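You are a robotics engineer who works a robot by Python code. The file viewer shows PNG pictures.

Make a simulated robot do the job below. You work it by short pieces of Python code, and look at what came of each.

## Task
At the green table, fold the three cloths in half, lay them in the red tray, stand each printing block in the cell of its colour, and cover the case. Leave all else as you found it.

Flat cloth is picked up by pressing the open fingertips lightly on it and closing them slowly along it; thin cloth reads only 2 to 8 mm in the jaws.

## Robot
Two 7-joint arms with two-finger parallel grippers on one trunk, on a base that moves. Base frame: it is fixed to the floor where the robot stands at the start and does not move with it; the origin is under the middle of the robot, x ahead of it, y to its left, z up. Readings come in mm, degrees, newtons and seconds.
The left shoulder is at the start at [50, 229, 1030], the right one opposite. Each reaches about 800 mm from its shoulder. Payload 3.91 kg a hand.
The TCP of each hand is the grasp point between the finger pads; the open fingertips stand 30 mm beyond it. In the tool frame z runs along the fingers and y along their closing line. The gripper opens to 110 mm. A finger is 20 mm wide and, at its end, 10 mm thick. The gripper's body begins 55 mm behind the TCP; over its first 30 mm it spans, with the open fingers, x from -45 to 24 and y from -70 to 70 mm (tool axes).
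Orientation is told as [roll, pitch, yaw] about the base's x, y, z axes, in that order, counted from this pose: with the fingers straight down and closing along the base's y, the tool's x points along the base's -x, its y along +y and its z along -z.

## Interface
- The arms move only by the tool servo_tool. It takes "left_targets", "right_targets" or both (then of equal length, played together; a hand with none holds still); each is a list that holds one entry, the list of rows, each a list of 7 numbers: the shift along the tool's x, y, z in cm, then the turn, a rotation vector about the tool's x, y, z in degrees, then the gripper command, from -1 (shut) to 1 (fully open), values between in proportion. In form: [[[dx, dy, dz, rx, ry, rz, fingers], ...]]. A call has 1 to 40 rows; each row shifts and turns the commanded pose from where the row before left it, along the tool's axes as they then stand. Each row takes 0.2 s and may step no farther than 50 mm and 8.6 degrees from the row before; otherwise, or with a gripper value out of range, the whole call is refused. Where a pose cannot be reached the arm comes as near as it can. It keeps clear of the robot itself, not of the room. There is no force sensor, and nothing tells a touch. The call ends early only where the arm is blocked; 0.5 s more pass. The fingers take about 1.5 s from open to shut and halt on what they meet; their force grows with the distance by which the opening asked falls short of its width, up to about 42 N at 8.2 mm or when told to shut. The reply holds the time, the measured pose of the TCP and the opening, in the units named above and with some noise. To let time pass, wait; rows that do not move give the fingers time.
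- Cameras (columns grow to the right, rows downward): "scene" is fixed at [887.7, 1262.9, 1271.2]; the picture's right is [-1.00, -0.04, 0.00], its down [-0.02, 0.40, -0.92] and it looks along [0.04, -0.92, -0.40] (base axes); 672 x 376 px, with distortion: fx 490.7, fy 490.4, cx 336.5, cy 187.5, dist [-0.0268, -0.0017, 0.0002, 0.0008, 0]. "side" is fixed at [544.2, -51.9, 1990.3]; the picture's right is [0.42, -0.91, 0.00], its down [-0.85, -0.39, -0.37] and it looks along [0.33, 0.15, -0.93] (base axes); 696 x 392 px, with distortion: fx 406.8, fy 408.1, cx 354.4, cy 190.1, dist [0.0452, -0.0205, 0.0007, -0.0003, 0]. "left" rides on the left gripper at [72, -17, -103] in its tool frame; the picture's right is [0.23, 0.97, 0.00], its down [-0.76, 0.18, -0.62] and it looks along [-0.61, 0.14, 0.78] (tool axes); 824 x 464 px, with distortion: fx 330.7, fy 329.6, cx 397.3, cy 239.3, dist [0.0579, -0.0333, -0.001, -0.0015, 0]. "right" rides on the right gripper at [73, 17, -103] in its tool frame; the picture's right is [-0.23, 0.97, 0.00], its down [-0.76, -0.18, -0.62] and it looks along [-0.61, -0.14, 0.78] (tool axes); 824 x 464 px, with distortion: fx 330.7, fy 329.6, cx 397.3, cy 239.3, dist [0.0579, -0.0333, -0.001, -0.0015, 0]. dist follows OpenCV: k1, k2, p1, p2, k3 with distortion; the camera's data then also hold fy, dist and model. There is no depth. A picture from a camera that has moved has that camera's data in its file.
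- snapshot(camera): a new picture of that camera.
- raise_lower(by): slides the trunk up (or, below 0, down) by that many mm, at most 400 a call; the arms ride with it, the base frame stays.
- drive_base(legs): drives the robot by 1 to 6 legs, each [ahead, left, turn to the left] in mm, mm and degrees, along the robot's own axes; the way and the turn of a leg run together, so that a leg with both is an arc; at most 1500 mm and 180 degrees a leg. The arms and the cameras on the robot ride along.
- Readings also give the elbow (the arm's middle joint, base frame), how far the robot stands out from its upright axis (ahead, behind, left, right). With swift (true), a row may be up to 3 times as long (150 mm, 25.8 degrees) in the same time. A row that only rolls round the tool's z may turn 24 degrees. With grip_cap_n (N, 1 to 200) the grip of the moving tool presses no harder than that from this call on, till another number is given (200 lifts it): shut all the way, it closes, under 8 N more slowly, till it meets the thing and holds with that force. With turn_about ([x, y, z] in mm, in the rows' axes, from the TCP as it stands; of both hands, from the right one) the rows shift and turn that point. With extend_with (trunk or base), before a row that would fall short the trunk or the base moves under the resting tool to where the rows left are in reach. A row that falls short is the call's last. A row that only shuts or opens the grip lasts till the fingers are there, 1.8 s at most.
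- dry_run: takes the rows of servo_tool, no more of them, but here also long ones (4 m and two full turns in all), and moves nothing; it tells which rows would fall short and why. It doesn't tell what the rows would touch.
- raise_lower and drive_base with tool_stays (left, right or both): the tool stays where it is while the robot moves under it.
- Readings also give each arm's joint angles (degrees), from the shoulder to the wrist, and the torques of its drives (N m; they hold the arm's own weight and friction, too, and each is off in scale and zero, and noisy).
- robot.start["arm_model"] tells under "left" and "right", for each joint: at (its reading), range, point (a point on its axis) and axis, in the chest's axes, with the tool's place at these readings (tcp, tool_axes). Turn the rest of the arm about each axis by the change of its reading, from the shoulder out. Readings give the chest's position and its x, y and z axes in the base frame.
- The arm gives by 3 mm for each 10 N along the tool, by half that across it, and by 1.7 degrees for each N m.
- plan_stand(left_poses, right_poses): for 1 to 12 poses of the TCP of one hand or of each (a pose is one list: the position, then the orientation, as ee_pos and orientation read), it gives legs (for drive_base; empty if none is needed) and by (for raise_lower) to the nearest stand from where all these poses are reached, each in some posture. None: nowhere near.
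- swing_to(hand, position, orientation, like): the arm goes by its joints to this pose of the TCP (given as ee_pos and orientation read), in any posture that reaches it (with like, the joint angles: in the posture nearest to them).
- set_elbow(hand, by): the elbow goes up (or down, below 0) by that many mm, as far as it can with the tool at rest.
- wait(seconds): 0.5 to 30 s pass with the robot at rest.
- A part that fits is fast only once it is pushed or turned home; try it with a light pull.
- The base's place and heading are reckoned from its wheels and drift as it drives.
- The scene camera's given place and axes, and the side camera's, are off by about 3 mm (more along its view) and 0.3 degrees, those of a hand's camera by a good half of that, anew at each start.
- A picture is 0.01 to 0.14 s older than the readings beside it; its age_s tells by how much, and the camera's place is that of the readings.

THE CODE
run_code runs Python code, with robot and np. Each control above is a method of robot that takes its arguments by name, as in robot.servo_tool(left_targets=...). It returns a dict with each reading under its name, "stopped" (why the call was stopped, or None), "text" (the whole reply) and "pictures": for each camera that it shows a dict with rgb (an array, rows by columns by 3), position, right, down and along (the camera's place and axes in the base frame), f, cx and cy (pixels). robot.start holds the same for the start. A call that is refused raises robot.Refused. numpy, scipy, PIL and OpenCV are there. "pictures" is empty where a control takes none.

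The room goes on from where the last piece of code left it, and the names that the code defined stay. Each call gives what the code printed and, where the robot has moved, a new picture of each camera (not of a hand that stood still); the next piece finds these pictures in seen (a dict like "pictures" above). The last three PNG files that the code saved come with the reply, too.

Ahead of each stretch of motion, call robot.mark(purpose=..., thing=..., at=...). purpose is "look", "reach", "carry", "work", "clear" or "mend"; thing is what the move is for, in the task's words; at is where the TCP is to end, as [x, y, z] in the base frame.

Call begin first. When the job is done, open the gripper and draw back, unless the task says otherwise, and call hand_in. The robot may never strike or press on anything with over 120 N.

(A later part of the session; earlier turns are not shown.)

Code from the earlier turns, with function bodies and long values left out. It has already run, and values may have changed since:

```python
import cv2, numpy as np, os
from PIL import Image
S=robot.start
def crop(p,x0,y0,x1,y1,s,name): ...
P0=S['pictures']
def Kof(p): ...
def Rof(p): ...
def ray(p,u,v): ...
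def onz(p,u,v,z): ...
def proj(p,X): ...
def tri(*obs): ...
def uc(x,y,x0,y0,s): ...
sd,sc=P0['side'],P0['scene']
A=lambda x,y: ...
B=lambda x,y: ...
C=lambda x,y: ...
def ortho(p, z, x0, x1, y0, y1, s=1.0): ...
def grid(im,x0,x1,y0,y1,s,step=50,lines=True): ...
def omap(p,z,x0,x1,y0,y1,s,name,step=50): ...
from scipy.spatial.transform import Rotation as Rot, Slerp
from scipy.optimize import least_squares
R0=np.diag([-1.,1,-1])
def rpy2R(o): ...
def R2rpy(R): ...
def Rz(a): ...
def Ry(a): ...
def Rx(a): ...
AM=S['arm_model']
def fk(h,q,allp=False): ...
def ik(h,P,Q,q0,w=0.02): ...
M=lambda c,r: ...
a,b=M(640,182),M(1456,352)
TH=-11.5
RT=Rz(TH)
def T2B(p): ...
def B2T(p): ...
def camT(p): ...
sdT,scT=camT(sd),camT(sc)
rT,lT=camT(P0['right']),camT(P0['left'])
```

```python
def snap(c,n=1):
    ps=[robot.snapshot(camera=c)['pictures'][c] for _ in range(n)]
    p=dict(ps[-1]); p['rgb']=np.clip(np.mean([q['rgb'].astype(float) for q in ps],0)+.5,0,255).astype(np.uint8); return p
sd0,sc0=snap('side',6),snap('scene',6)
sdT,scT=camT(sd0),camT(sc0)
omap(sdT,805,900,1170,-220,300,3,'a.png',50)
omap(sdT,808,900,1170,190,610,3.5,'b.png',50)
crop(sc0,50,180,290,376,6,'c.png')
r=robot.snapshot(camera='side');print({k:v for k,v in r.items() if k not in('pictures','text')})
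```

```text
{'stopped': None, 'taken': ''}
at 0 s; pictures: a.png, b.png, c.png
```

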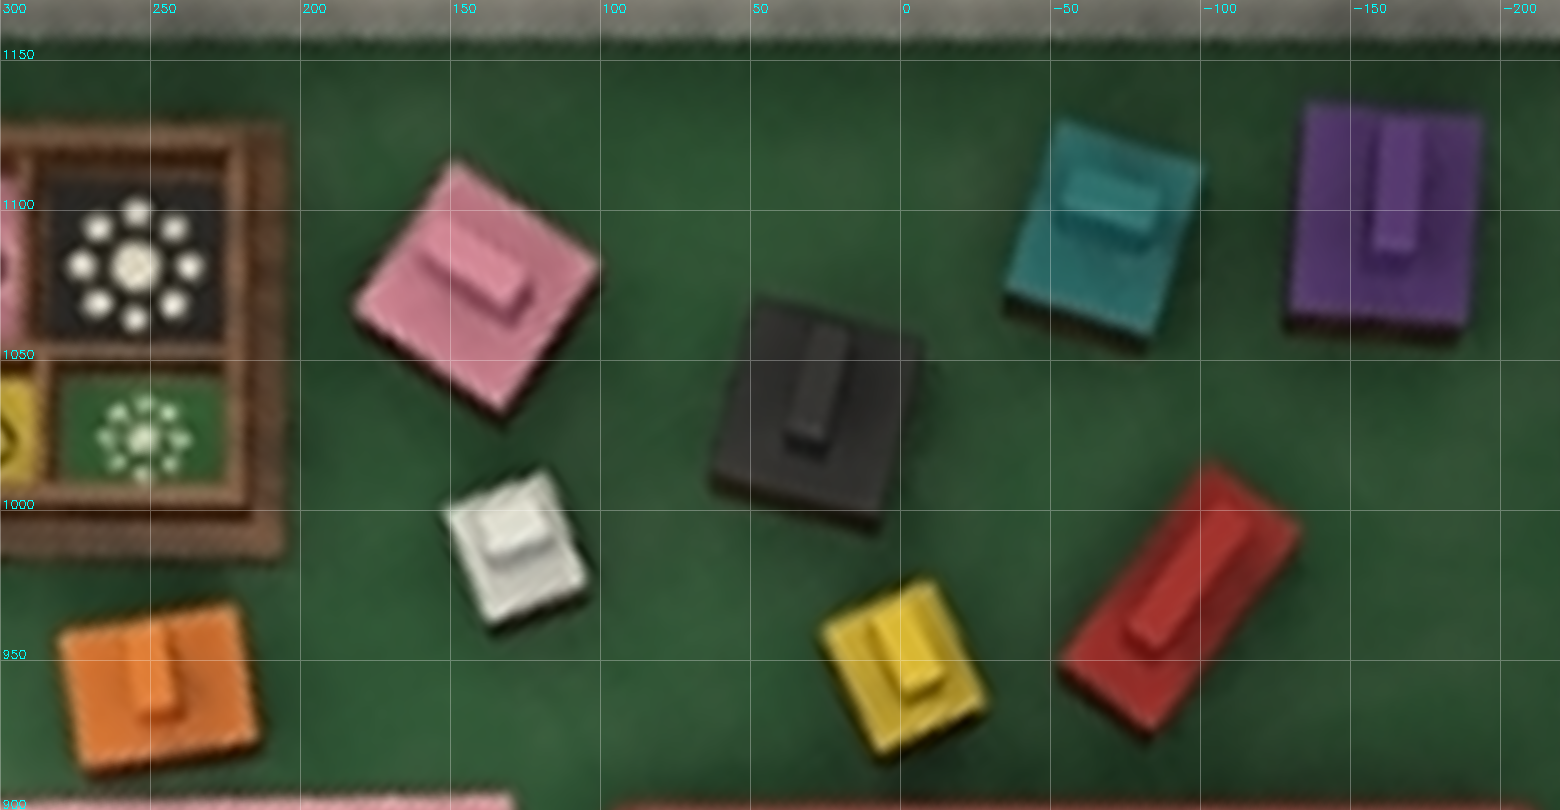

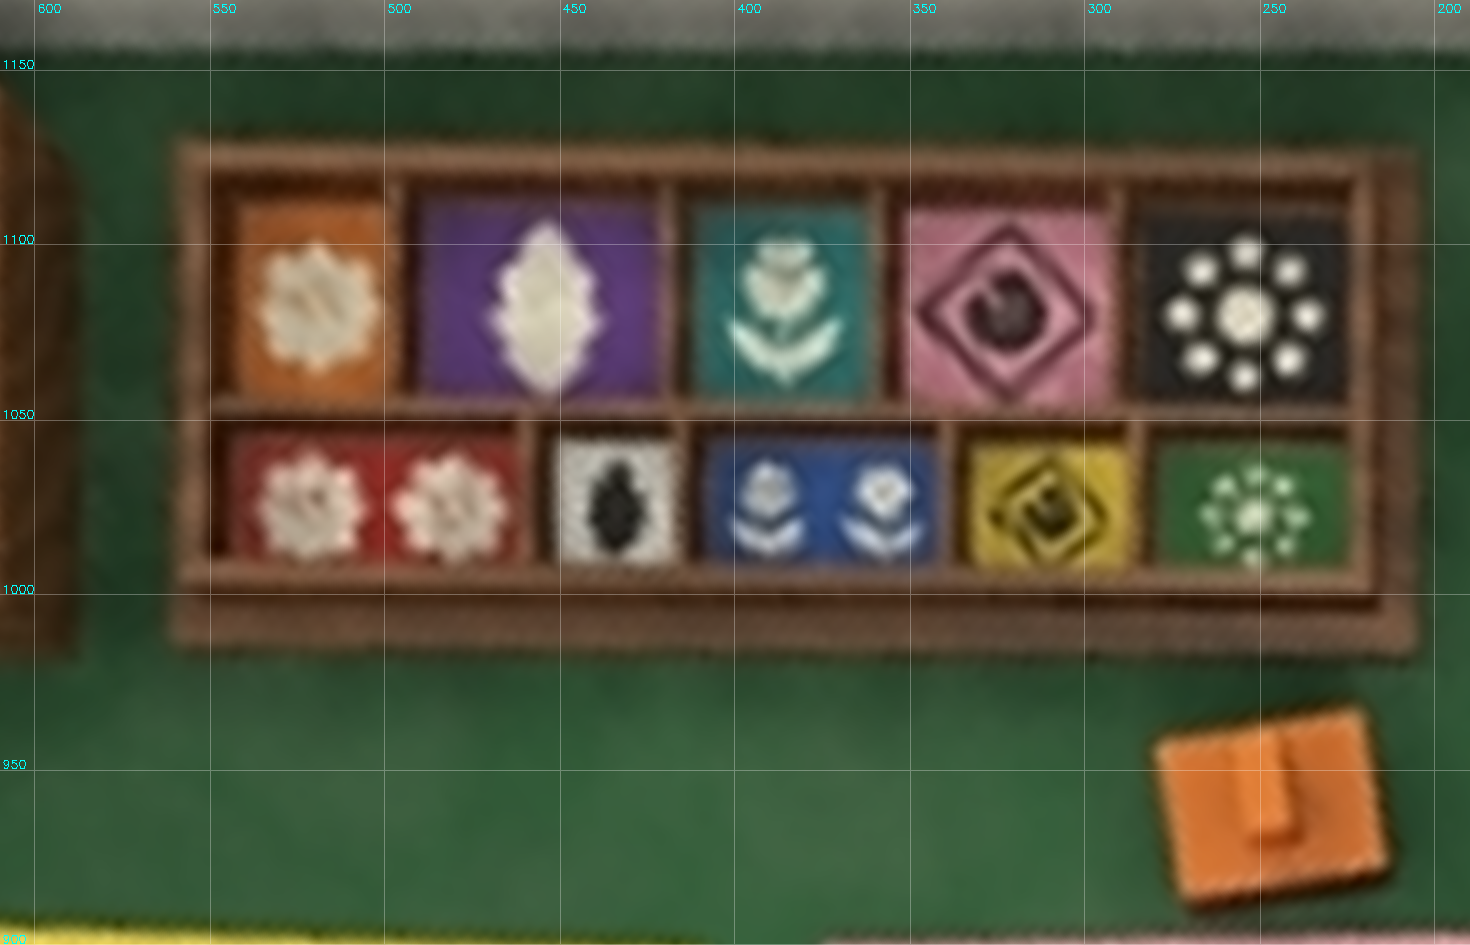

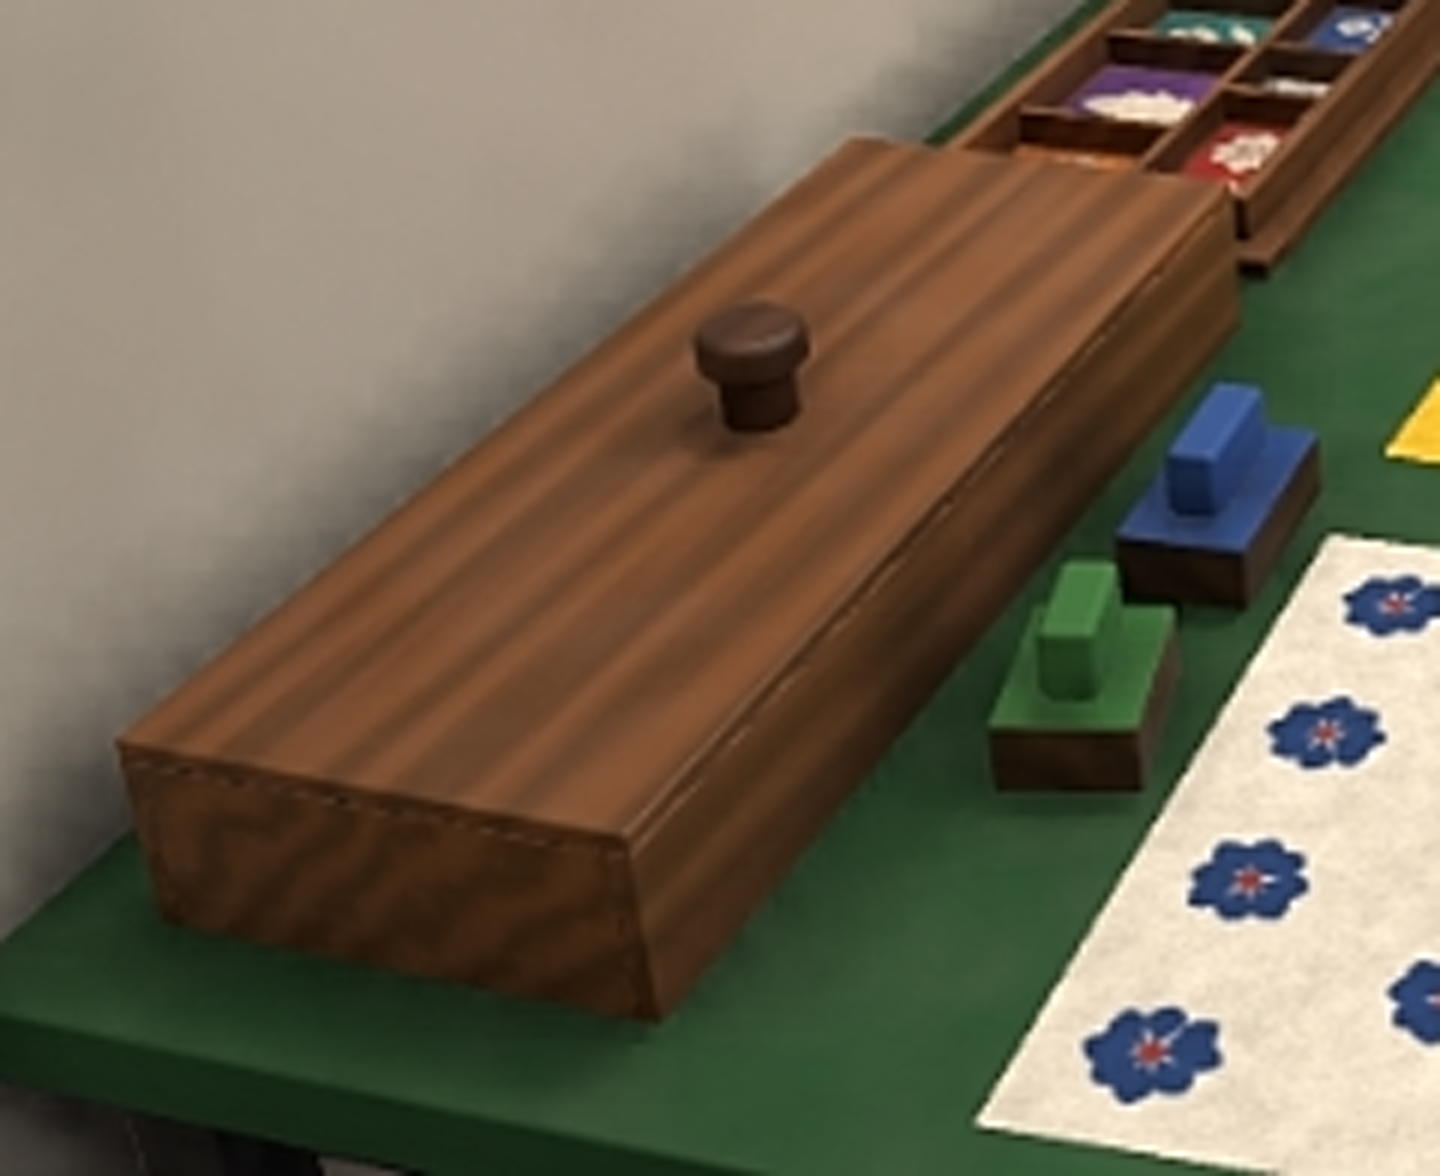

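```python
def quadfit(mask):
    cs,_=cv2.findContours(mask.astype(np.uint8),cv2.RETR_EXTERNAL,cv2.CHAIN_APPROX_NONE); c=max(cs,key=cv2.contourArea)[:,0].astype(float)
    box=cv2.boxPoints(cv2.minAreaRect(c.astype(np.float32))); L=[]
    for i in range(4):
        a,b=box[i],box[(i+1)%4];d=(b-a)/np.linalg.norm(b-a);n=np.array([-d[1],d[0]]);t=(c-a)@d/np.linalg.norm(b-a)
        s=c[(abs((c-a)@n)<0.07*np.linalg.norm(b-a))&(t>.12)&(t<.88)]
        vx,vy,x,y=cv2.fitLine(s.astype(np.float32),cv2.DIST_HUBER,0,.01,.01).ravel();L.append((np.array([x,y]),np.array([vx,vy])))
    out=[]
    for i in range(4):
        (p,d),(q,e)=L[i-1],L[i];t=np.linalg.solve(np.array([d,-e]).T,q-p);out.append(p+d*t[0])
    return np.array(out)
def order4(c):
    m=c.mean(0);o={}
    for p in c:o[('f' if p[0]>m[0] else 'n')+('l' if p[1]>m[1] else 'r')]=p
    return o
CL={}
for n,(v0,v1) in dict(pink=(110,395),yellow=(395,690),white=(690,985)).items():
    im=ortho(sdT,785,635,925,v0,v1,2).astype(int); th=np.median(im[100:-100,100:-100,0])*.5+.5*50
    q=quadfit(cv2.morphologyEx((im[...,0]>th).astype(np.uint8),cv2.MORPH_OPEN,np.ones((5,5))))
    c=np.stack([925-(q[:,1]+.5)/2,v1-(q[:,0]+.5)/2],1);CL[n]=order4(c)
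    o=CL[n];d=(o['fl']+o['fr']-o['nl']-o['nr'])/2;e=(o['fl']+o['nl']-o['fr']-o['nr'])/2
    print(n,o,'ang',np.degrees(np.arctan2(d[1],d[0])).round(1),np.degrees(np.arctan2(-e[0],e[1])).round(1),np.linalg.norm(d).round(1),np.linalg.norm(e).round(1))
# posture test in chest frame
def RTool(yaw,lean=0,side=0): return Rx(side)@Ry(-lean)@Rz(yaw)@R0   # lean>0: fingers point away from robot
for u0,zc in((350,1030),(350,1090)):
  for d in(-145,145):
    for h,sg in(('left',1),('right',-1)):
        q=np.array(S[h+'_joint angles'])
        for (u,z,l) in((885,900,0),(885,814,0),(785,885,15),(705,816,30)):
            P=np.array([u-u0,d+sg*100,z-zc]);q,e,er=ik(h,P,RTool(-90,l),q)
            print(zc,d,h,u,q,round(e,1),round(er,1),'elbow',fk(h,q,True)[2][3]+[u0,0,zc])
```

```text
pink {'fl': array([906.5, 381.3], dtype=float32), 'fr': array([910.8, 130.9], dtype=float32), 'nr': array([661.1, 126.1], dtype=float32), 'nl': array([656.7, 376.1], dtype=float32)} ang 1.2 1.0 249.8 250.2
yellow {'nl': array([662.7, 672.8], dtype=float32), 'fl': array([913.1, 665. ], dtype=float32), 'fr': array([904.4, 414.1], dtype=float32), 'nr': array([654.3, 422.3], dtype=float32)} ang -1.8 -2.0 250.4 250.9
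white {'fl': array([904., 965.], dtype=float32), 'fr': array([912.9, 713.3], dtype=float32), 'nr': array([662.4, 703.9], dtype=float32), 'nl': array([653.8, 955. ], dtype=float32)} ang 2.2 2.0 250.5 251.5
1030 -145 left 885 [  90.4   -3.2  -77.    54.7   82.7 -100.8  -32.8] 0.0 0.0 elbow [ 708.4  192.5 1036.5]
1030 -145 left 885 [ 82.3  -2.3 -81.3  55.9  78.6 -93.1 -32.7] 0.0 0.0 elbow [706.6 196.8 991.7]
1030 -145 left 785 [  86.3    7.4  -79.2   96.8   72.3 -100.    -4. ] 0.0 0.0 elbow [ 709.6  249.5 1013.7]
1030 -145 left 705 [  79.6    5.7  -92.1  118.    51.1 -102.7   18.5] 0.0 0.0 elbow [705.2 240.1 973.3]
1030 -145 right 885 [ 84.2  40.  -69.8  81.3 -97.1 105.6 -50.5] 0.0 0.0 elbow [ 648.9 -413.9 1011.8]
1030 -145 right 885 [  75.9   41.   -72.8   82.2 -101.6   96.2  -51. ] 0.0 0.0 elbow [ 640.6 -417.8  975.7]
1030 -145 right 785 [  76.9   59.4  -66.8  120.3 -102.8   95.7  -32.6] 0.0 0.0 elbow [ 571.  -486.4  998.2]
1030 -145 right 705 [  65.7   73.5  -77.7  144.  -130.6   79.3  -17.3] 8.4 0.8 elbow [ 499.  -520.7  989.9]
1030 145 left 885 [  85.7   40.4  -72.1   81.3   84.3 -104.4  -50.3] 0.0 0.0 elbow [ 648.1  415.5 1017.5]
1030 145 left 885 [ 77.4  41.3 -75.2  82.2  79.8 -95.  -50.7] 0.0 0.0 elbow [640.9 419.1 981.5]
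1030 145 left 785 [ 79.   59.8 -69.4 120.3  77.9 -94.5 -32.3] 0.0 0.0 elbow [ 570.2  487.6 1004.2]
1030 145 left 705 [ 60.3  73.1 -71.9 144.   49.1 -80.6 -18.4] 8.4 0.8 elbow [497.1 520.1 981.7]
1030 145 right 885 [ 90.3  -3.2 -76.8  54.6 -97.5 100.9 -32.8] 0.0 0.0 elbow [ 708.4 -192.2 1036. ]
1030 145 right 885 [  82.2   -2.4  -81.1   55.9 -101.6   93.2  -32.7] 0.0 0.0 elbow [ 706.5 -196.5  991.2]
1030 145 right 785 [  86.1    7.4  -79.    96.7 -107.9  100.2   -4.1] 0.0 0.0 elbow [ 709.5 -249.2 1012.7]
1030 145 right 705 [  79.4    5.7  -91.9  118.  -129.1  102.9   18.3] 0.0 0.0 elbow [ 705.  -240.1  972.1]
1090 -145 left 885 [ 84.9  -2.3 -80.5  56.2  80.4 -95.2 -32.4] 0.0 0.0 elbow [ 708.1  197.  1066.1]
1090 -145 left 885 [ 77.3  -3.1 -84.7  53.1  76.2 -87.1 -34. ] 0.0 0.0 elbow [ 701.3  192.2 1023.8]
1090 -145 left 785 [ 80.6   8.1 -84.   97.1  66.3 -95.   -3.4] 0.0 0.0 elbow [ 705.9  253.  1041.6]
1090 -145 left 705 [ 72.8   6.2 -98.1 114.9  42.  -98.5  18.4] 0.0 0.0 elbow [695.6 242.8 995.6]
1090 -145 right 885 [  77.6   40.7  -70.7   82.4 -100.9   99.6  -50.8] 0.0 0.0 elbow [ 642.9 -417.  1043.5]
1090 -145 right 885 [  69.8   40.   -73.9   80.  -105.6   90.   -52.2] 0.0 0.0 elbow [ 636.3 -413.7 1009.1]
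1090 -145 right 785 [  68.7   60.   -69.3  120.6 -110.7   89.1  -32.4] 0.0 0.0 elbow [ 562.2 -488.  1034.3]
1090 -145 right 705 [  51.5   72.2  -78.3  141.8 -146.    74.6  -14.4] 0.0 0.0 elbow [ 491.5 -518.1 1022.5]
1090 145 left 885 [ 80.7  41.5 -75.6  82.5  82.  -97.1 -50.4] 0.0 0.0 elbow [ 642.7  419.8 1055.4]
1090 145 left 885 [ 72.9  40.6 -78.8  80.1  77.3 -87.6 -51.6] 0.0 0.0 elbow [ 638.2  416.  1020.7]
1090 145 left 785 [ 73.1  60.7 -74.6 120.7  70.5 -86.8 -31.6] 0.0 0.0 elbow [ 562.8  489.9 1046.2]
1090 145 left 705 [ 56.5  72.4 -83.6 141.9  34.1 -73.7 -13.1] 0.0 0.0 elbow [ 495.1  518.5 1029.6]
1090 145 right 885 [  83.7   -2.5  -78.1   56.1 -102.    96.5  -32.7] 0.0 0.0 elbow [ 707.4 -195.8 1060.3]
1090 145 right 885 [  76.1   -3.3  -82.3   53.  -106.1   88.3  -34.4] 0.0 0.0 elbow [ 699.9 -191.5 1018.5]
1090 145 right 785 [  78.5    7.8  -81.8   97.1 -115.7   97.    -4.3] 0.0 0.0 elbow [ 704.2 -251.6 1031.2]
1090 145 right 705 [  70.6    6.5  -96.4  114.9 -139.7  100.    16.7] 0.0 0.0 elbow [ 691.9 -244.2  984.9]
at 0 s; pictures: none, as the robot has not moved
```

```python
from scipy.interpolate import PchipInterpolator
HS=('left','right')
LAST=dict(S); CMD={}; G={'left':110.,'right':110.}
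def H(R,t): 
    m=np.eye(4);m[:3,:3]=R;m[:3,3]=t;return m
W={h:H(RT.T,np.zeros(3)) for h in HS}     # told frame -> table frame
def told(h,r=None):
    r=r or LAST; return H(rpy2R(r[h+'_orientation']),np.array(r[h+'_ee_pos'],float))
def sync(hs=HS):
    for h in hs: CMD[h]=told(h)
sync()
def now(h): return W[h]@told(h)
def cmdT(h): return W[h]@CMD[h]
def upd(r):
    global LAST
    LAST=dict(LAST);LAST.update({k:v for k,v in r.items() if k!='pictures'})
    if r.get('stopped'): print('STOPPED:',r['stopped'])
    return r
def show(hs=HS,tq=False):
    for h in hs:
        m=now(h);c=cmdT(h)
        print(h,'T',m[:3,3],'rpy',R2rpy(m[:3,:3]),'lag',m[:3,3]-c[:3,3],'w',LAST[h+'_width'],'q',np.array(LAST[h+'_joint angles']),'elb',(W[h]@np.r_[LAST[h+'_elbow'],1])[:3].round(0), ('tq',LAST[h+'_joint torques']) if tq else '')
    print('t',LAST['clock'],'chest',(W['right']@np.r_[LAST['chest position'],1])[:3])
def mkrows(h,poses,gs):
    cur=CMD[h].copy();Wi=np.linalg.inv(W[h]);rows=[]
    for m,g in zip(poses,gs):
        m=Wi@m;d=np.linalg.inv(cur)@m
        rows.append([*(d[:3,3]/10),*np.degrees(Rot.from_matrix(d[:3,:3]).as_rotvec()),float(np.clip(g/55-1,-1,1))]);cur=m
    return [[float(x) for x in r] for r in rows],cur
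def curve(h,wps):
    """wps: (pos,R or None,opening or None); smooth curve through them from the commanded pose"""
    c=cmdT(h);P=[c[:3,3]];Rs=[c[:3,:3]];gs=[G[h]]
    for w in wps:
        P.append(np.array(w[0],float));Rs.append(Rs[-1] if w[1] is None else w[1]);gs.append(gs[-1] if w[2] is None else w[2])
    return np.array(P),Rs,np.array(gs,float)
def plan(tg,step=35,rstep=7.5,gstep=14,n=None,ease=.5):
    cs={h:curve(h,w) for h,w in tg.items()}
    seg=np.max([[max(np.linalg.norm(P[i+1]-P[i])/step,np.degrees(Rot.from_matrix(Rs[i].T@Rs[i+1]).magnitude())/rstep,abs(gs[i+1]-gs[i])/gstep,1e-2) for i in range(len(P)-1)] for P,Rs,gs in cs.values()],0)
    s=np.r_[0,np.cumsum(seg)];N=n or max(1,int(np.ceil(s[-1]*1.12)))
    while True:
        t=np.arange(1,N+1)/N; t=(t-ease*np.sin(2*np.pi*t)/(2*np.pi)*np.abs(np.cos(np.pi*t))**2)*s[-1]; t=np.clip(t,0,s[-1]);out={};ok=True
        for h,(P,Rs,gs) in cs.items():
            pp=PchipInterpolator(s,P)(t);rr=Slerp(s,Rot.from_matrix(Rs))(t).as_matrix();gg=np.interp(t,s,gs)
            rows,end=mkrows(h,[H(a,b) for a,b in zip(rr,pp)],gg);a=np.array(rows)
            ok&=np.linalg.norm(a[:,:3],axis=1).max()<4.95 and np.linalg.norm(a[:,3:6],axis=1).max()<8.55
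            out[h]=(rows,end,gg[-1])
        if ok: return out
        N+=1
def run(out,**kw):
    N=len(next(iter(out.values()))[0]);r=None
    for i in range(0,N,40):
        r=upd(robot.servo_tool(**{h+'_targets':[o[0][i:i+40]] for h,o in out.items()},**kw))
        if r.get('stopped'):
            print(r['text']);sync(list(out));
            for h,o in out.items(): G[h]=o[2]
            raise RuntimeError('stopped')
    for h,o in out.items(): CMD[h]=o[1];G[h]=o[2]
    return r
def dry(out):
    r=robot.dry_run(**{h+'_targets':[o[0][:40]] for h,o in out.items()});print(len(next(iter(out.values()))[0]),'rows:',r['text']);return r
def go(tg,kw={},**k): return run(plan(tg,**k),**kw)
def mark(p,t,h,at): robot.mark(purpose=p,thing=t,at=[float(x) for x in (np.linalg.inv(W[h])@np.r_[at,1])[:3]])
def basepose(h='right'):
    ax=np.array(LAST['chest axes']);x,y,th=LAST['robot x, y, heading'];c=LAST['chest position']
    m=W[h]@H(ax.T,np.array([c[0],c[1],0.]));return m[0,3],m[1,3],np.degrees(np.arctan2(m[1,0],m[0,0]))
def leg_to(u,v,th=0,h='right'):
    x,y,t=basepose(h);d=Rz(-t)[:2,:2]@np.array([u-x,v-y]);a=np.radians(th-t)
    V=np.eye(2) if abs(a)<1e-4 else np.array([[np.sin(a),-(1-np.cos(a))],[1-np.cos(a),np.sin(a)]])/a
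    l=np.linalg.solve(V,d);return [float(l[0]),float(l[1]),float(th-t)]
def drive(u,v,th=0,h='right',**kw):
    l=leg_to(u,v,th,h);r=upd(robot.drive_base(legs=[l],**kw));sync();print('leg',np.array(l),'->',np.array(basepose(h)));return r
mark('reach','pink cloth','right',[885,153,815])
r=upd(robot.raise_lower(by=60));sync()
r=drive(335,397,0);print(r['text']);show()
```

```text
leg [373.7 362.1 -11.5] -> [328.6 393.3  -0.2]
clock: 5.1
left_ee_pos: [907.8, 321.2, 1055.5]
left_orientation: [0.1, -0.3, -11.3]
left_width: 109.9
left_joint angles: [94.4, 22.2, -66.7, 81.2, 90.0, -115.2, 60.2]
left_joint torques: [15.12, -0.7, 4.63, 0.58, -0.04, -0.21, 0.33]
left_elbow: [802.8, 573.0, 1117.1]
right_ee_pos: [689.1, 16.6, 1038.9]
right_orientation: [-0.1, 0.1, -12.3]
right_width: 109.9
right_joint angles: [89.3, 57.7, -59.1, 122.8, -72.7, 115.5, -110.5]
right_joint torques: [7.34, 0.47, 4.38, -1.03, 0.01, 0.04, 0.04]
right_elbow: [528.1, -197.9, 1095.0]
trunk travel left (down, up): [-307.0, 196.0]
robot x, y, heading: [401.2, 320.3, -11.7]
stands out: [540.0, 300.0, 400.0, 550.0]
chest position: [400.4, 319.9, 1087.0]
chest axes: [[0.9791, -0.2035, 0.0003], [0.2035, 0.9791, 0.0004], [-0.0003, -0.0003, 1.0]]
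left T [ 825.5  495.7 1055.5] rpy [ 0.1 -0.3  0.2] lag [0. 0. 0.] w 109.9 q [  94.4   22.2  -66.7   81.2   90.  -115.2   60.2] elb [ 672.  722. 1117.] 
right T [ 672.   153.7 1038.9] rpy [-0.1  0.1 -0.8] lag [0. 0. 0.] w 109.9 q [  89.3   57.7  -59.1  122.8  -72.7  115.5 -110.5] elb [ 557.  -89. 1095.] 
t 5.1 chest [ 328.6  393.3 1087. ]
at 5 s; pictures: scene, right, left, side
```

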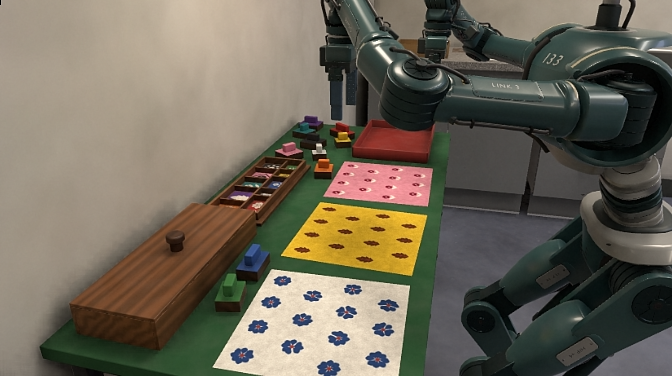

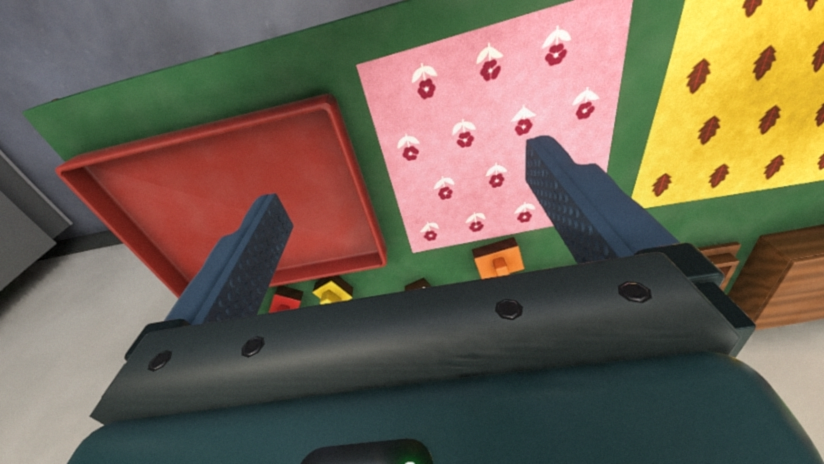

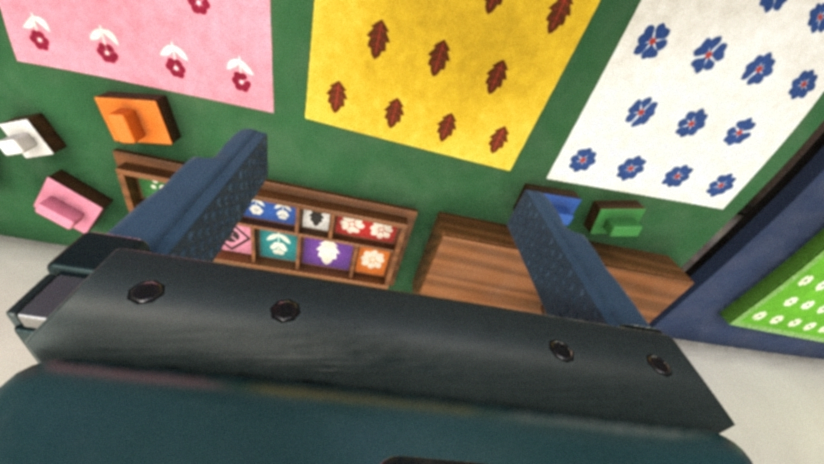

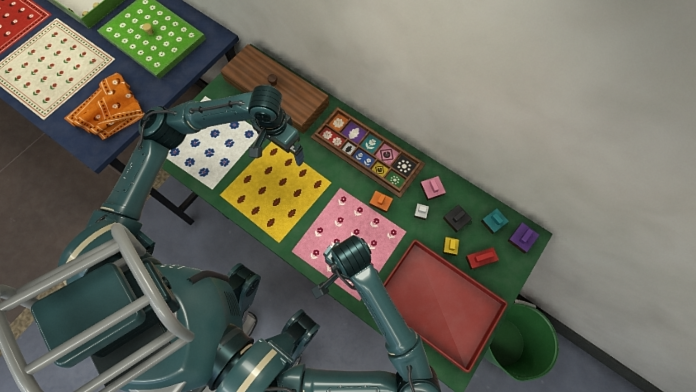

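```python
def camW(p,h,Wm=None):
    Wm=W[h] if Wm is None else Wm;q=dict(p);q['position']=(Wm@np.r_[p['position'],1])[:3]
    for k in('right','down','along'): q[k]=Wm[:3,:3]@np.array(p[k])
    return q
def camH(p): 
    U,_,Vt=np.linalg.svd(Rof(p).T);return H(U@Vt,np.array(p['position'],float))
def withH(p,m):
    q=dict(p);q['position']=m[:3,3];q['right'],q['down'],q['along']=m[:3,:3].T;return q
MOUNT={h:np.linalg.inv(told(h))@camH(seen[h]) for h in HS}
for h in HS: print(MOUNT[h][:3,3],(np.linalg.inv(told(h,S))@camH(P0[h]))[:3,3]); print(np.round(MOUNT[h][:3,:3].T*1000))
V1={h:snap(h,3) for h in HS}
def draw(p,polys,s=2,box=None,cols=None):
    x0,y0,x1,y1=box or (0,0,p['rgb'].shape[1],p['rgb'].shape[0])
    im=cv2.resize(np.ascontiguousarray(p['rgb'][y0:y1,x0:x1]),None,fx=s,fy=s,interpolation=cv2.INTER_CUBIC)
    for i,pl in enumerate(polys):
        pl=np.array(pl,float)
        pts=np.concatenate([np.linspace(pl[k],pl[k+1],8) for k in range(len(pl)-1)]) if len(pl)>1 else pl
        uv=proj(p,pts);uv=uv[uv[:,0]>-5e3]
        if len(uv)==0: continue
        uv=(uv-[x0,y0]+.5)*s-.5;col=cols[i] if cols else (0,255,255)
        if len(pl)>1: cv2.polylines(im,[np.round(uv*8).astype(np.int32)],False,col,1,cv2.LINE_AA,3)
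        else: cv2.circle(im,tuple(np.round(uv[0]*8).astype(int).tolist()),24,col,1,cv2.LINE_AA,3)
    return im
def save(im,n): Image.fromarray(im).save(n)
def fingers(w): return [[(-10,s*w/2,-30),(-10,s*w/2,30),(10,s*w/2,30),(10,s*w/2,-30)] for s in(1,-1)]+[[(10,s*w/2,30),(10,s*(w/2+10),30)] for s in(1,-1)]
def cl(o,z=785): return [(*o[k],z) for k in('fl','fr','nr','nl','fl')]
for h,n in zip(HS,'ab'):
    p=camW(V1[h],h);m=now(h)
    save(draw(p,[cl(o) for o in CL.values()]+[[(m@np.r_[x,1])[:3] for x in f] for f in fingers(110)],2,(0,0,824,300)),n+'.png')
```

```text
[  72.6  -16.3 -103.5] [  72.4  -16.1 -103.6]
[[ 226.  974.   -1.]
 [-763.  177. -622.]
 [-605.  141.  783.]]
[  71.7   16.7 -103.3] [  71.4   16.7 -103.2]
[[-227.  974.    1.]
 [-763. -178. -622.]
 [-606. -142.  783.]]
at 5 s; pictures: a.png, b.png
```

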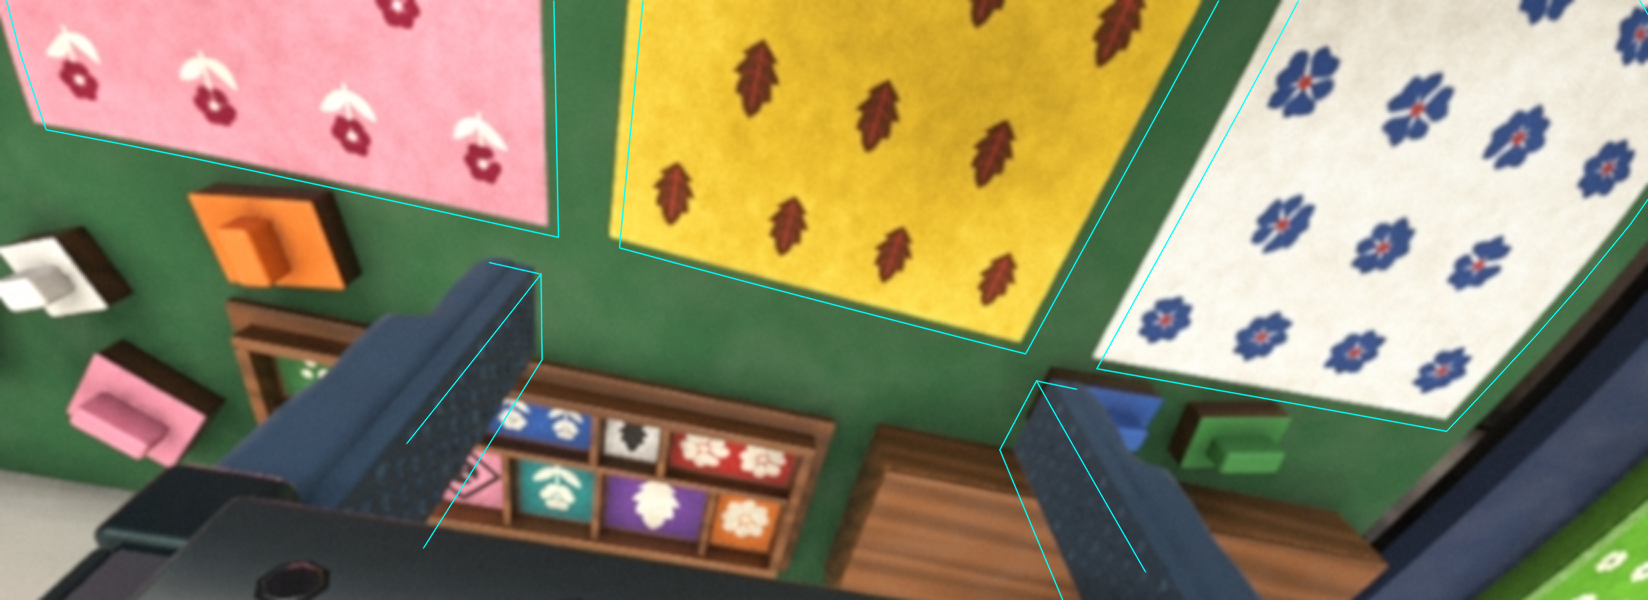

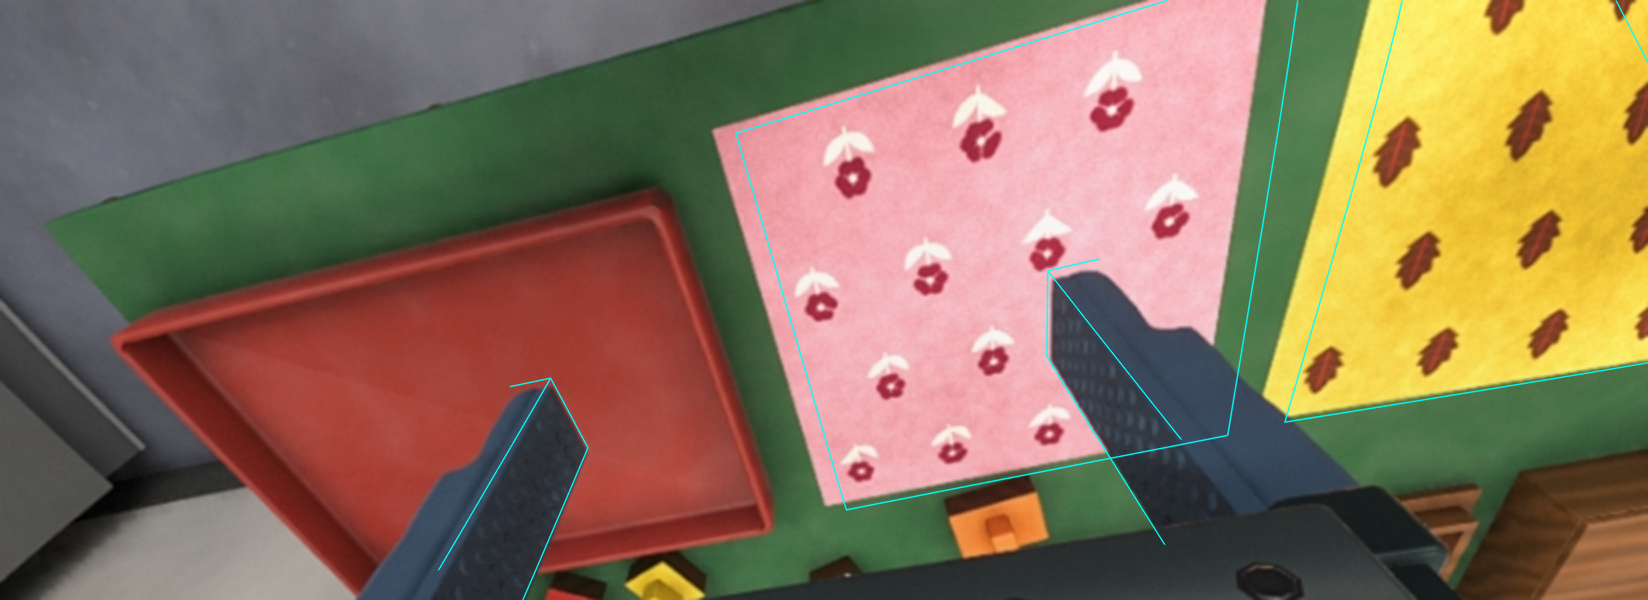

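```python
def zoom(p,cx,cy,r=30,s=12,gam=.7):
    im=p['rgb'][cy-r:cy+r,cx-r:cx+r];im=(255*(im/255.)**gam).astype(np.uint8)
    return cv2.resize(im,None,fx=s,fy=s,interpolation=cv2.INTER_CUBIC)
save(np.hstack([zoom(P0['left'],255,158,40,10),zoom(P0['left'],530,215,40,10)]),'a.png')
save(np.hstack([zoom(P0['right'],275,218,40,10),zoom(P0['right'],540,163,40,10)]),'b.png')
save(np.vstack([np.hstack([zoom(V1['left'],*c,22,9,.5) for c in[(146,292),(285,311),(561,351),(658,365)]]),np.hstack([zoom(V1['right'],*c,22,9,.5) for c in[(160,361),(253,347),(509,309),(635,292)]])]),'c.png')
```

```text
at 5 s; pictures: a.png, b.png, c.png
```

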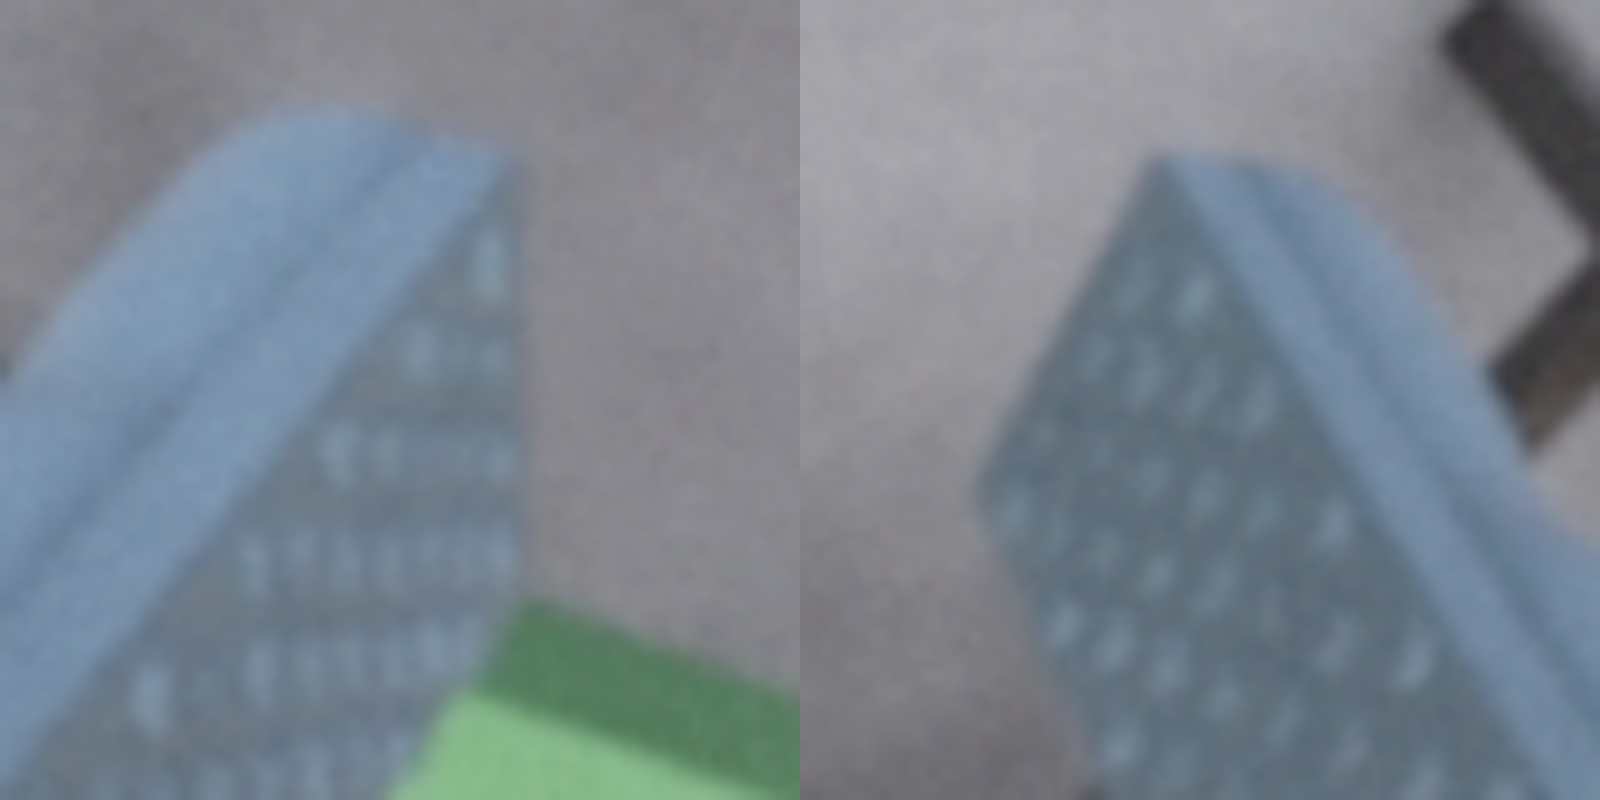

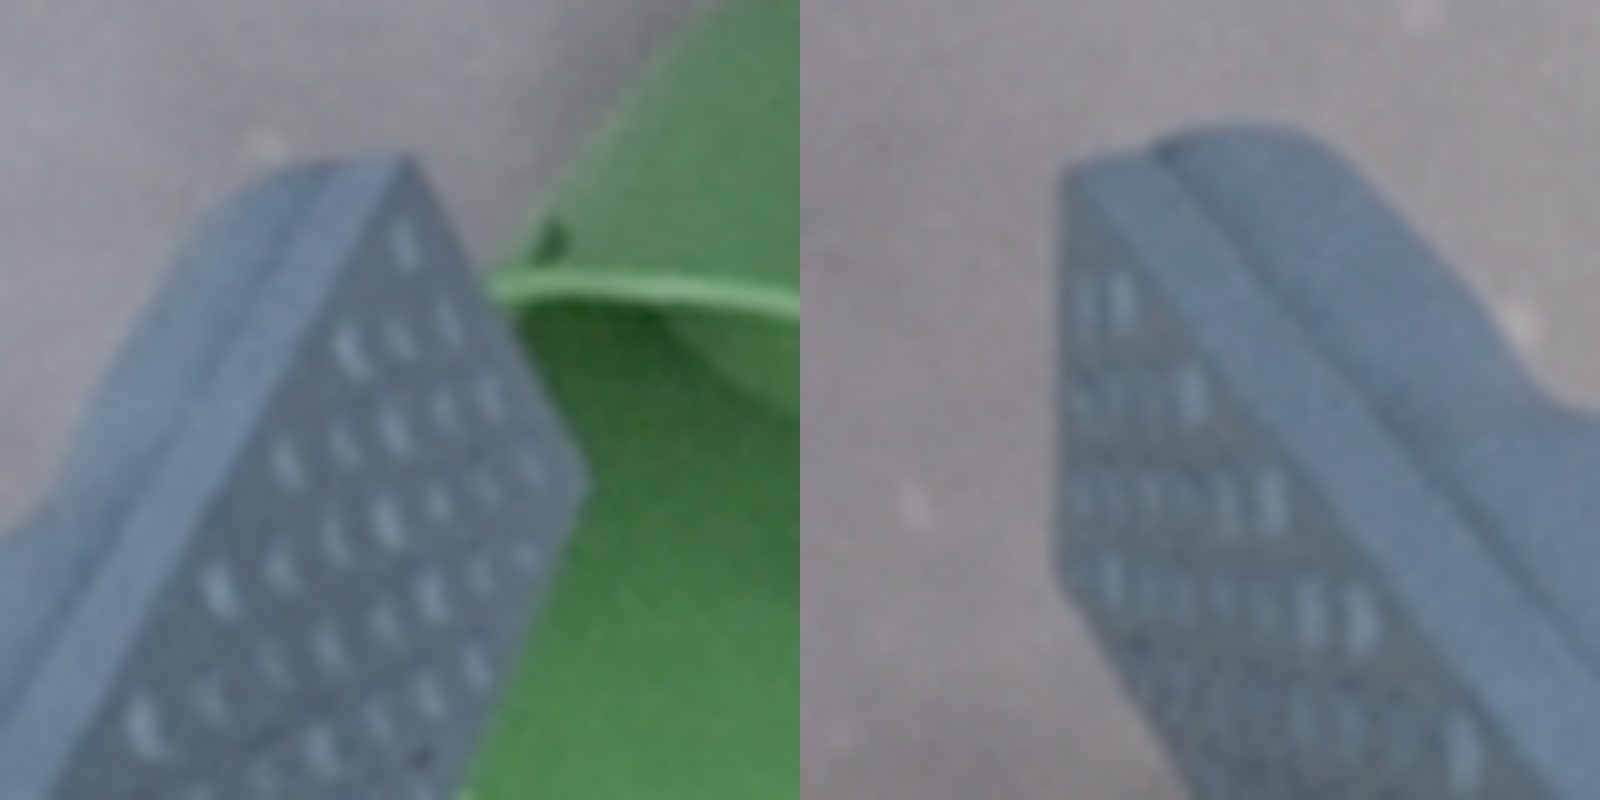

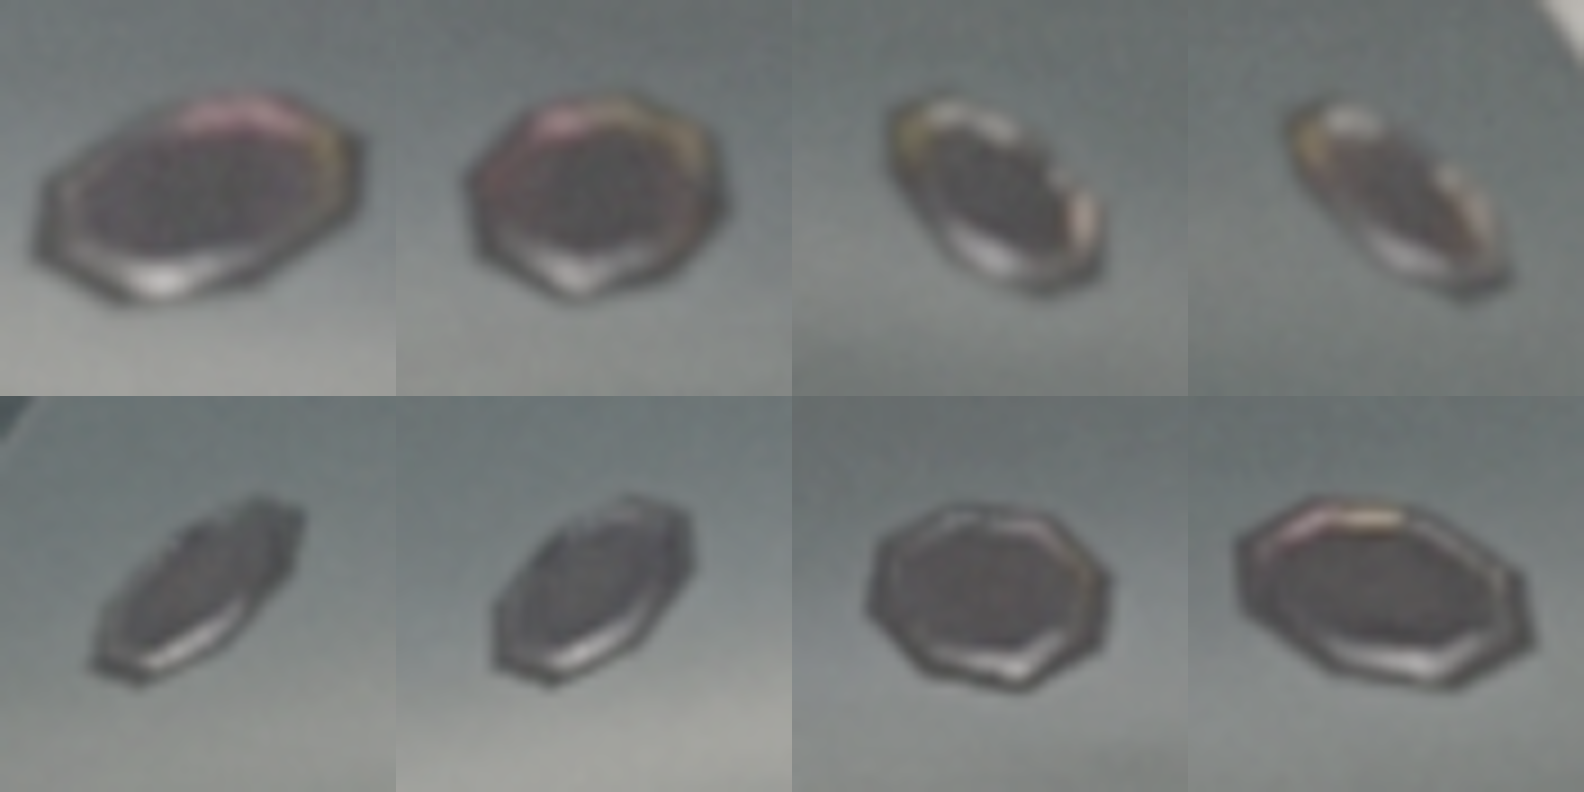

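```python
obs={'left':[(266.75,132.75),(267.35,176.5),(525.25,189.55),(506.85,224.25),(145.8,291.55),(285,310.2),(561.2,350.1),(659.1,364.4)],
     'right':[(275.25,192.75),(293.95,225.75),(525.75,139.35),(525.05,180.35),(159.4,360.2),(252.55,346.2),(508.4,308.9),(634.4,291.4)]}
M0={h:np.linalg.inv(told(h))@camH(V1[h]) for h in HS}
def pert(m,x): return H(Rot.from_rotvec(np.radians(x[3:6])).as_matrix()@m[:3,:3],m[:3,3]+x[:3])
def f(x):
    a,tz,sx,sz,y1,y2=x[12:];X=[(a,-55,tz),(-a,-55,tz),(a,55,tz),(-a,55,tz),(sx,-y2,sz),(sx,-y1,sz),(sx,y1,sz),(sx,y2,sz)];r=[]
    for i,h in enumerate(HS):
        p=withH(V1[h],pert(M0[h],x[6*i:6*i+6]));r+=list((proj(p,X)-obs[h]).ravel()/.5)+list(x[6*i:6*i+3]/1.6)+list(x[6*i+3:6*i+6]/.17)
    return np.array(r+[(tz-29.8)/.4,(a-10)/.5,(sx-24.3)/.6])
s=least_squares(f,np.r_[np.zeros(12),10,30,24,-65,25,50]);print(np.round(s.x*100),s.cost);print(s.fun)
MOUNT={h:pert(M0[h],s.x[6*i:6*i+6]) for i,h in enumerate(HS)}
MC={h:np.linalg.inv(M0[h])@MOUNT[h] for h in HS}
def hcam(h,n=2,p=None):
    p=p or snap(h,n);q=withH(p,camH(p)@MC[h]);q['h']=h;q['w']=LAST[h+'_width'];return q   # told frame, corrected mount
def gmask(p):
    """True where the scene shows (not the gripper)"""
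    h=p['h'];c=withH(p,MOUNT[h]);m=np.ones(p['rgb'].shape[:2],np.uint8);w=p['w']/2
    for sg in(1,-1):
        X=[(x,sg*y,z) for x in(-12,12) for y,z in((w-1,31),(w+12,31),(w+22,-5),(w+24,-56),(w-1,-56))]
        cv2.fillConvexPoly(m,cv2.convexHull(np.round(proj(c,X)).astype(np.int32)),0)
    pl=[(0,300),(85,225),(145,235),(150,247),(620,315),(690,325),(745,420),(824,464),(0,464)] if h=='left' else [(0,464),(85,410),(125,335),(150,313),(640,243),(700,235),(765,320),(750,355),(824,440),(824,464)]
    cv2.fillPoly(m,[np.array(pl,np.int32)],0);return m
def orthom(p,z,x0,x1,y0,y1,s):
    q=dict(p);q['rgb']=cv2.erode(gmask(p),np.ones((5,5)),borderValue=0)*255
    return ortho(p,z,x0,x1,y0,y1,s),ortho(q,z,x0,x1,y0,y1,s)>250
def feat(im,sig):
    g=cv2.cvtColor(im,cv2.COLOR_RGB2GRAY).astype(np.float32);return cv2.GaussianBlur(g,(0,0),sig)
def register(p,ref,z,box,regions,apply=True,sigs=(6,3,1.5),name=None):
    """align the hand picture with the reference camera on the plane z; regions: list of (u0,u1,v0,v1)"""
    h=p['h'];x0,x1,y0,y1=box;Wm=W[h].copy();R=ortho(ref,z,*box,1)
    rm=np.zeros(R.shape[:2],bool)
    for a,b,c,d in regions: rm[max(0,int(x1-b)):int(x1-a),max(0,int(y1-d)):int(y1-c)]=True
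    for sig in sigs:
        pw=camW(p,h,Wm);I,m=orthom(pw,z,*box,1);m=cv2.erode(m.astype(np.uint8),np.ones((int(4*sig)+1,)*2))>0
        m&=rm;rr,cc=np.nonzero(m);rr,cc=rr[::3],cc[::3];a=feat(I,np.hypot(sig,1.2))[rr,cc];F=feat(R,sig);c0=pw['position']
        U=x1-rr-.5-c0[0];V=y1-cc-.5-c0[1]
        def g(x):
            k=1+x[2]/(c0[2]-z);co,si=np.cos(np.radians(x[3])),np.sin(np.radians(x[3]))
            u=c0[0]+x[0]+k*(co*U-si*V);v=c0[1]+x[1]+k*(si*U+co*V)
            b=map_coordinates(F,[x1-u-.5,y1-v-.5],order=1,mode='nearest');Am=np.stack([b,b*b/255,np.ones_like(b),b*U/300,b*V/300],1)
            return Am@np.linalg.lstsq(Am,a,rcond=None)[0]-a
        s=least_squares(g,np.zeros(4),diff_step=None,x_scale=[1,1,1,.3],loss='soft_l1',f_scale=8,jac=lambda x:np.stack([(g(x+e)-g(x-e))/(2*e.sum()) for e in np.diag([.2,.2,.2,.05])],1))
        x=s.x;Wm=H(np.eye(3),c0+x[:3])@H(Rz(x[3]),np.zeros(3))@H(np.eye(3),-c0)@Wm
    d=(Wm@told(h))[:3,3]-now(h)[:3,3];da=np.degrees(Rot.from_matrix(Wm[:3,:3]@W[h][:3,:3].T).as_rotvec()[2])
    print(h,'shift',d,'turn',round(da,2),'rms',round(float(np.sqrt(np.mean(s.fun**2))),1),'n',len(a))
    if name: save(np.vstack([(ortho(camW(p,h,Wm),z,*box,1.5)//2+ortho(ref,z,*box,1.5)//2)]),name)
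    if apply: W[h]=Wm
    return Wm
from scipy.ndimage import map_coordinates
H1={h:hcam(h,p=V1[h]) for h in HS}
register(H1['left'],sdT,785,(600,950,80,1000),[(640,918,115,985)],name='a.png')
register(H1['right'],sdT,785,(600,950,80,1000),[(640,918,115,985)],name='b.png')
show()
```

```text
[ -371.   -34.   469.    -1.    -6.    -3.   101.   -82.   125.    -8.    -6.   -11.   964.  2943.  2327. -6375.  2460.  4486.] 13.474182918500066
[-0.1  0.9  0.4  0.1  0.1 -0.5 -1.1 -0.6  0.1 -0.3  0.1 -0.2 -0.2 -0.   0.3  0.6 -2.3 -0.2  2.9 -0.  -0.4 -0.2  1.1 -0.5 -0.3  0.4  0.3 -0.3  0.3
  0.4 -0.3  0.5 -0.1  0.1  0.1 -0.5 -0.4 -0.1  0.6 -0.5  0.8 -0.5 -0.4 -0.6 -0.9 -0.7 -1.7]
left shift [0.6 6.7 6.3] turn -0.41 rms 11.4 n 41038
right shift [ 3.1 11.3  6.5] turn 0.53 rms 8.7 n 32560
left T [ 826.1  502.5 1061.8] rpy [ 0.1 -0.3 -0.2] lag [0. 0. 0.] w 109.9 q [  94.4   22.2  -66.7   81.2   90.  -115.2   60.2] elb [ 675.  729. 1123.] 
right T [ 675.   164.9 1045.4] rpy [-0.1  0.1 -0.3] lag [0. 0. 0.] w 109.9 q [  89.3   57.7  -59.1  122.8  -72.7  115.5 -110.5] elb [ 562.  -78. 1101.] 
t 5.1 chest [ 329.5  401.4 1093.5]
at 5 s; pictures: a.png, b.png
```

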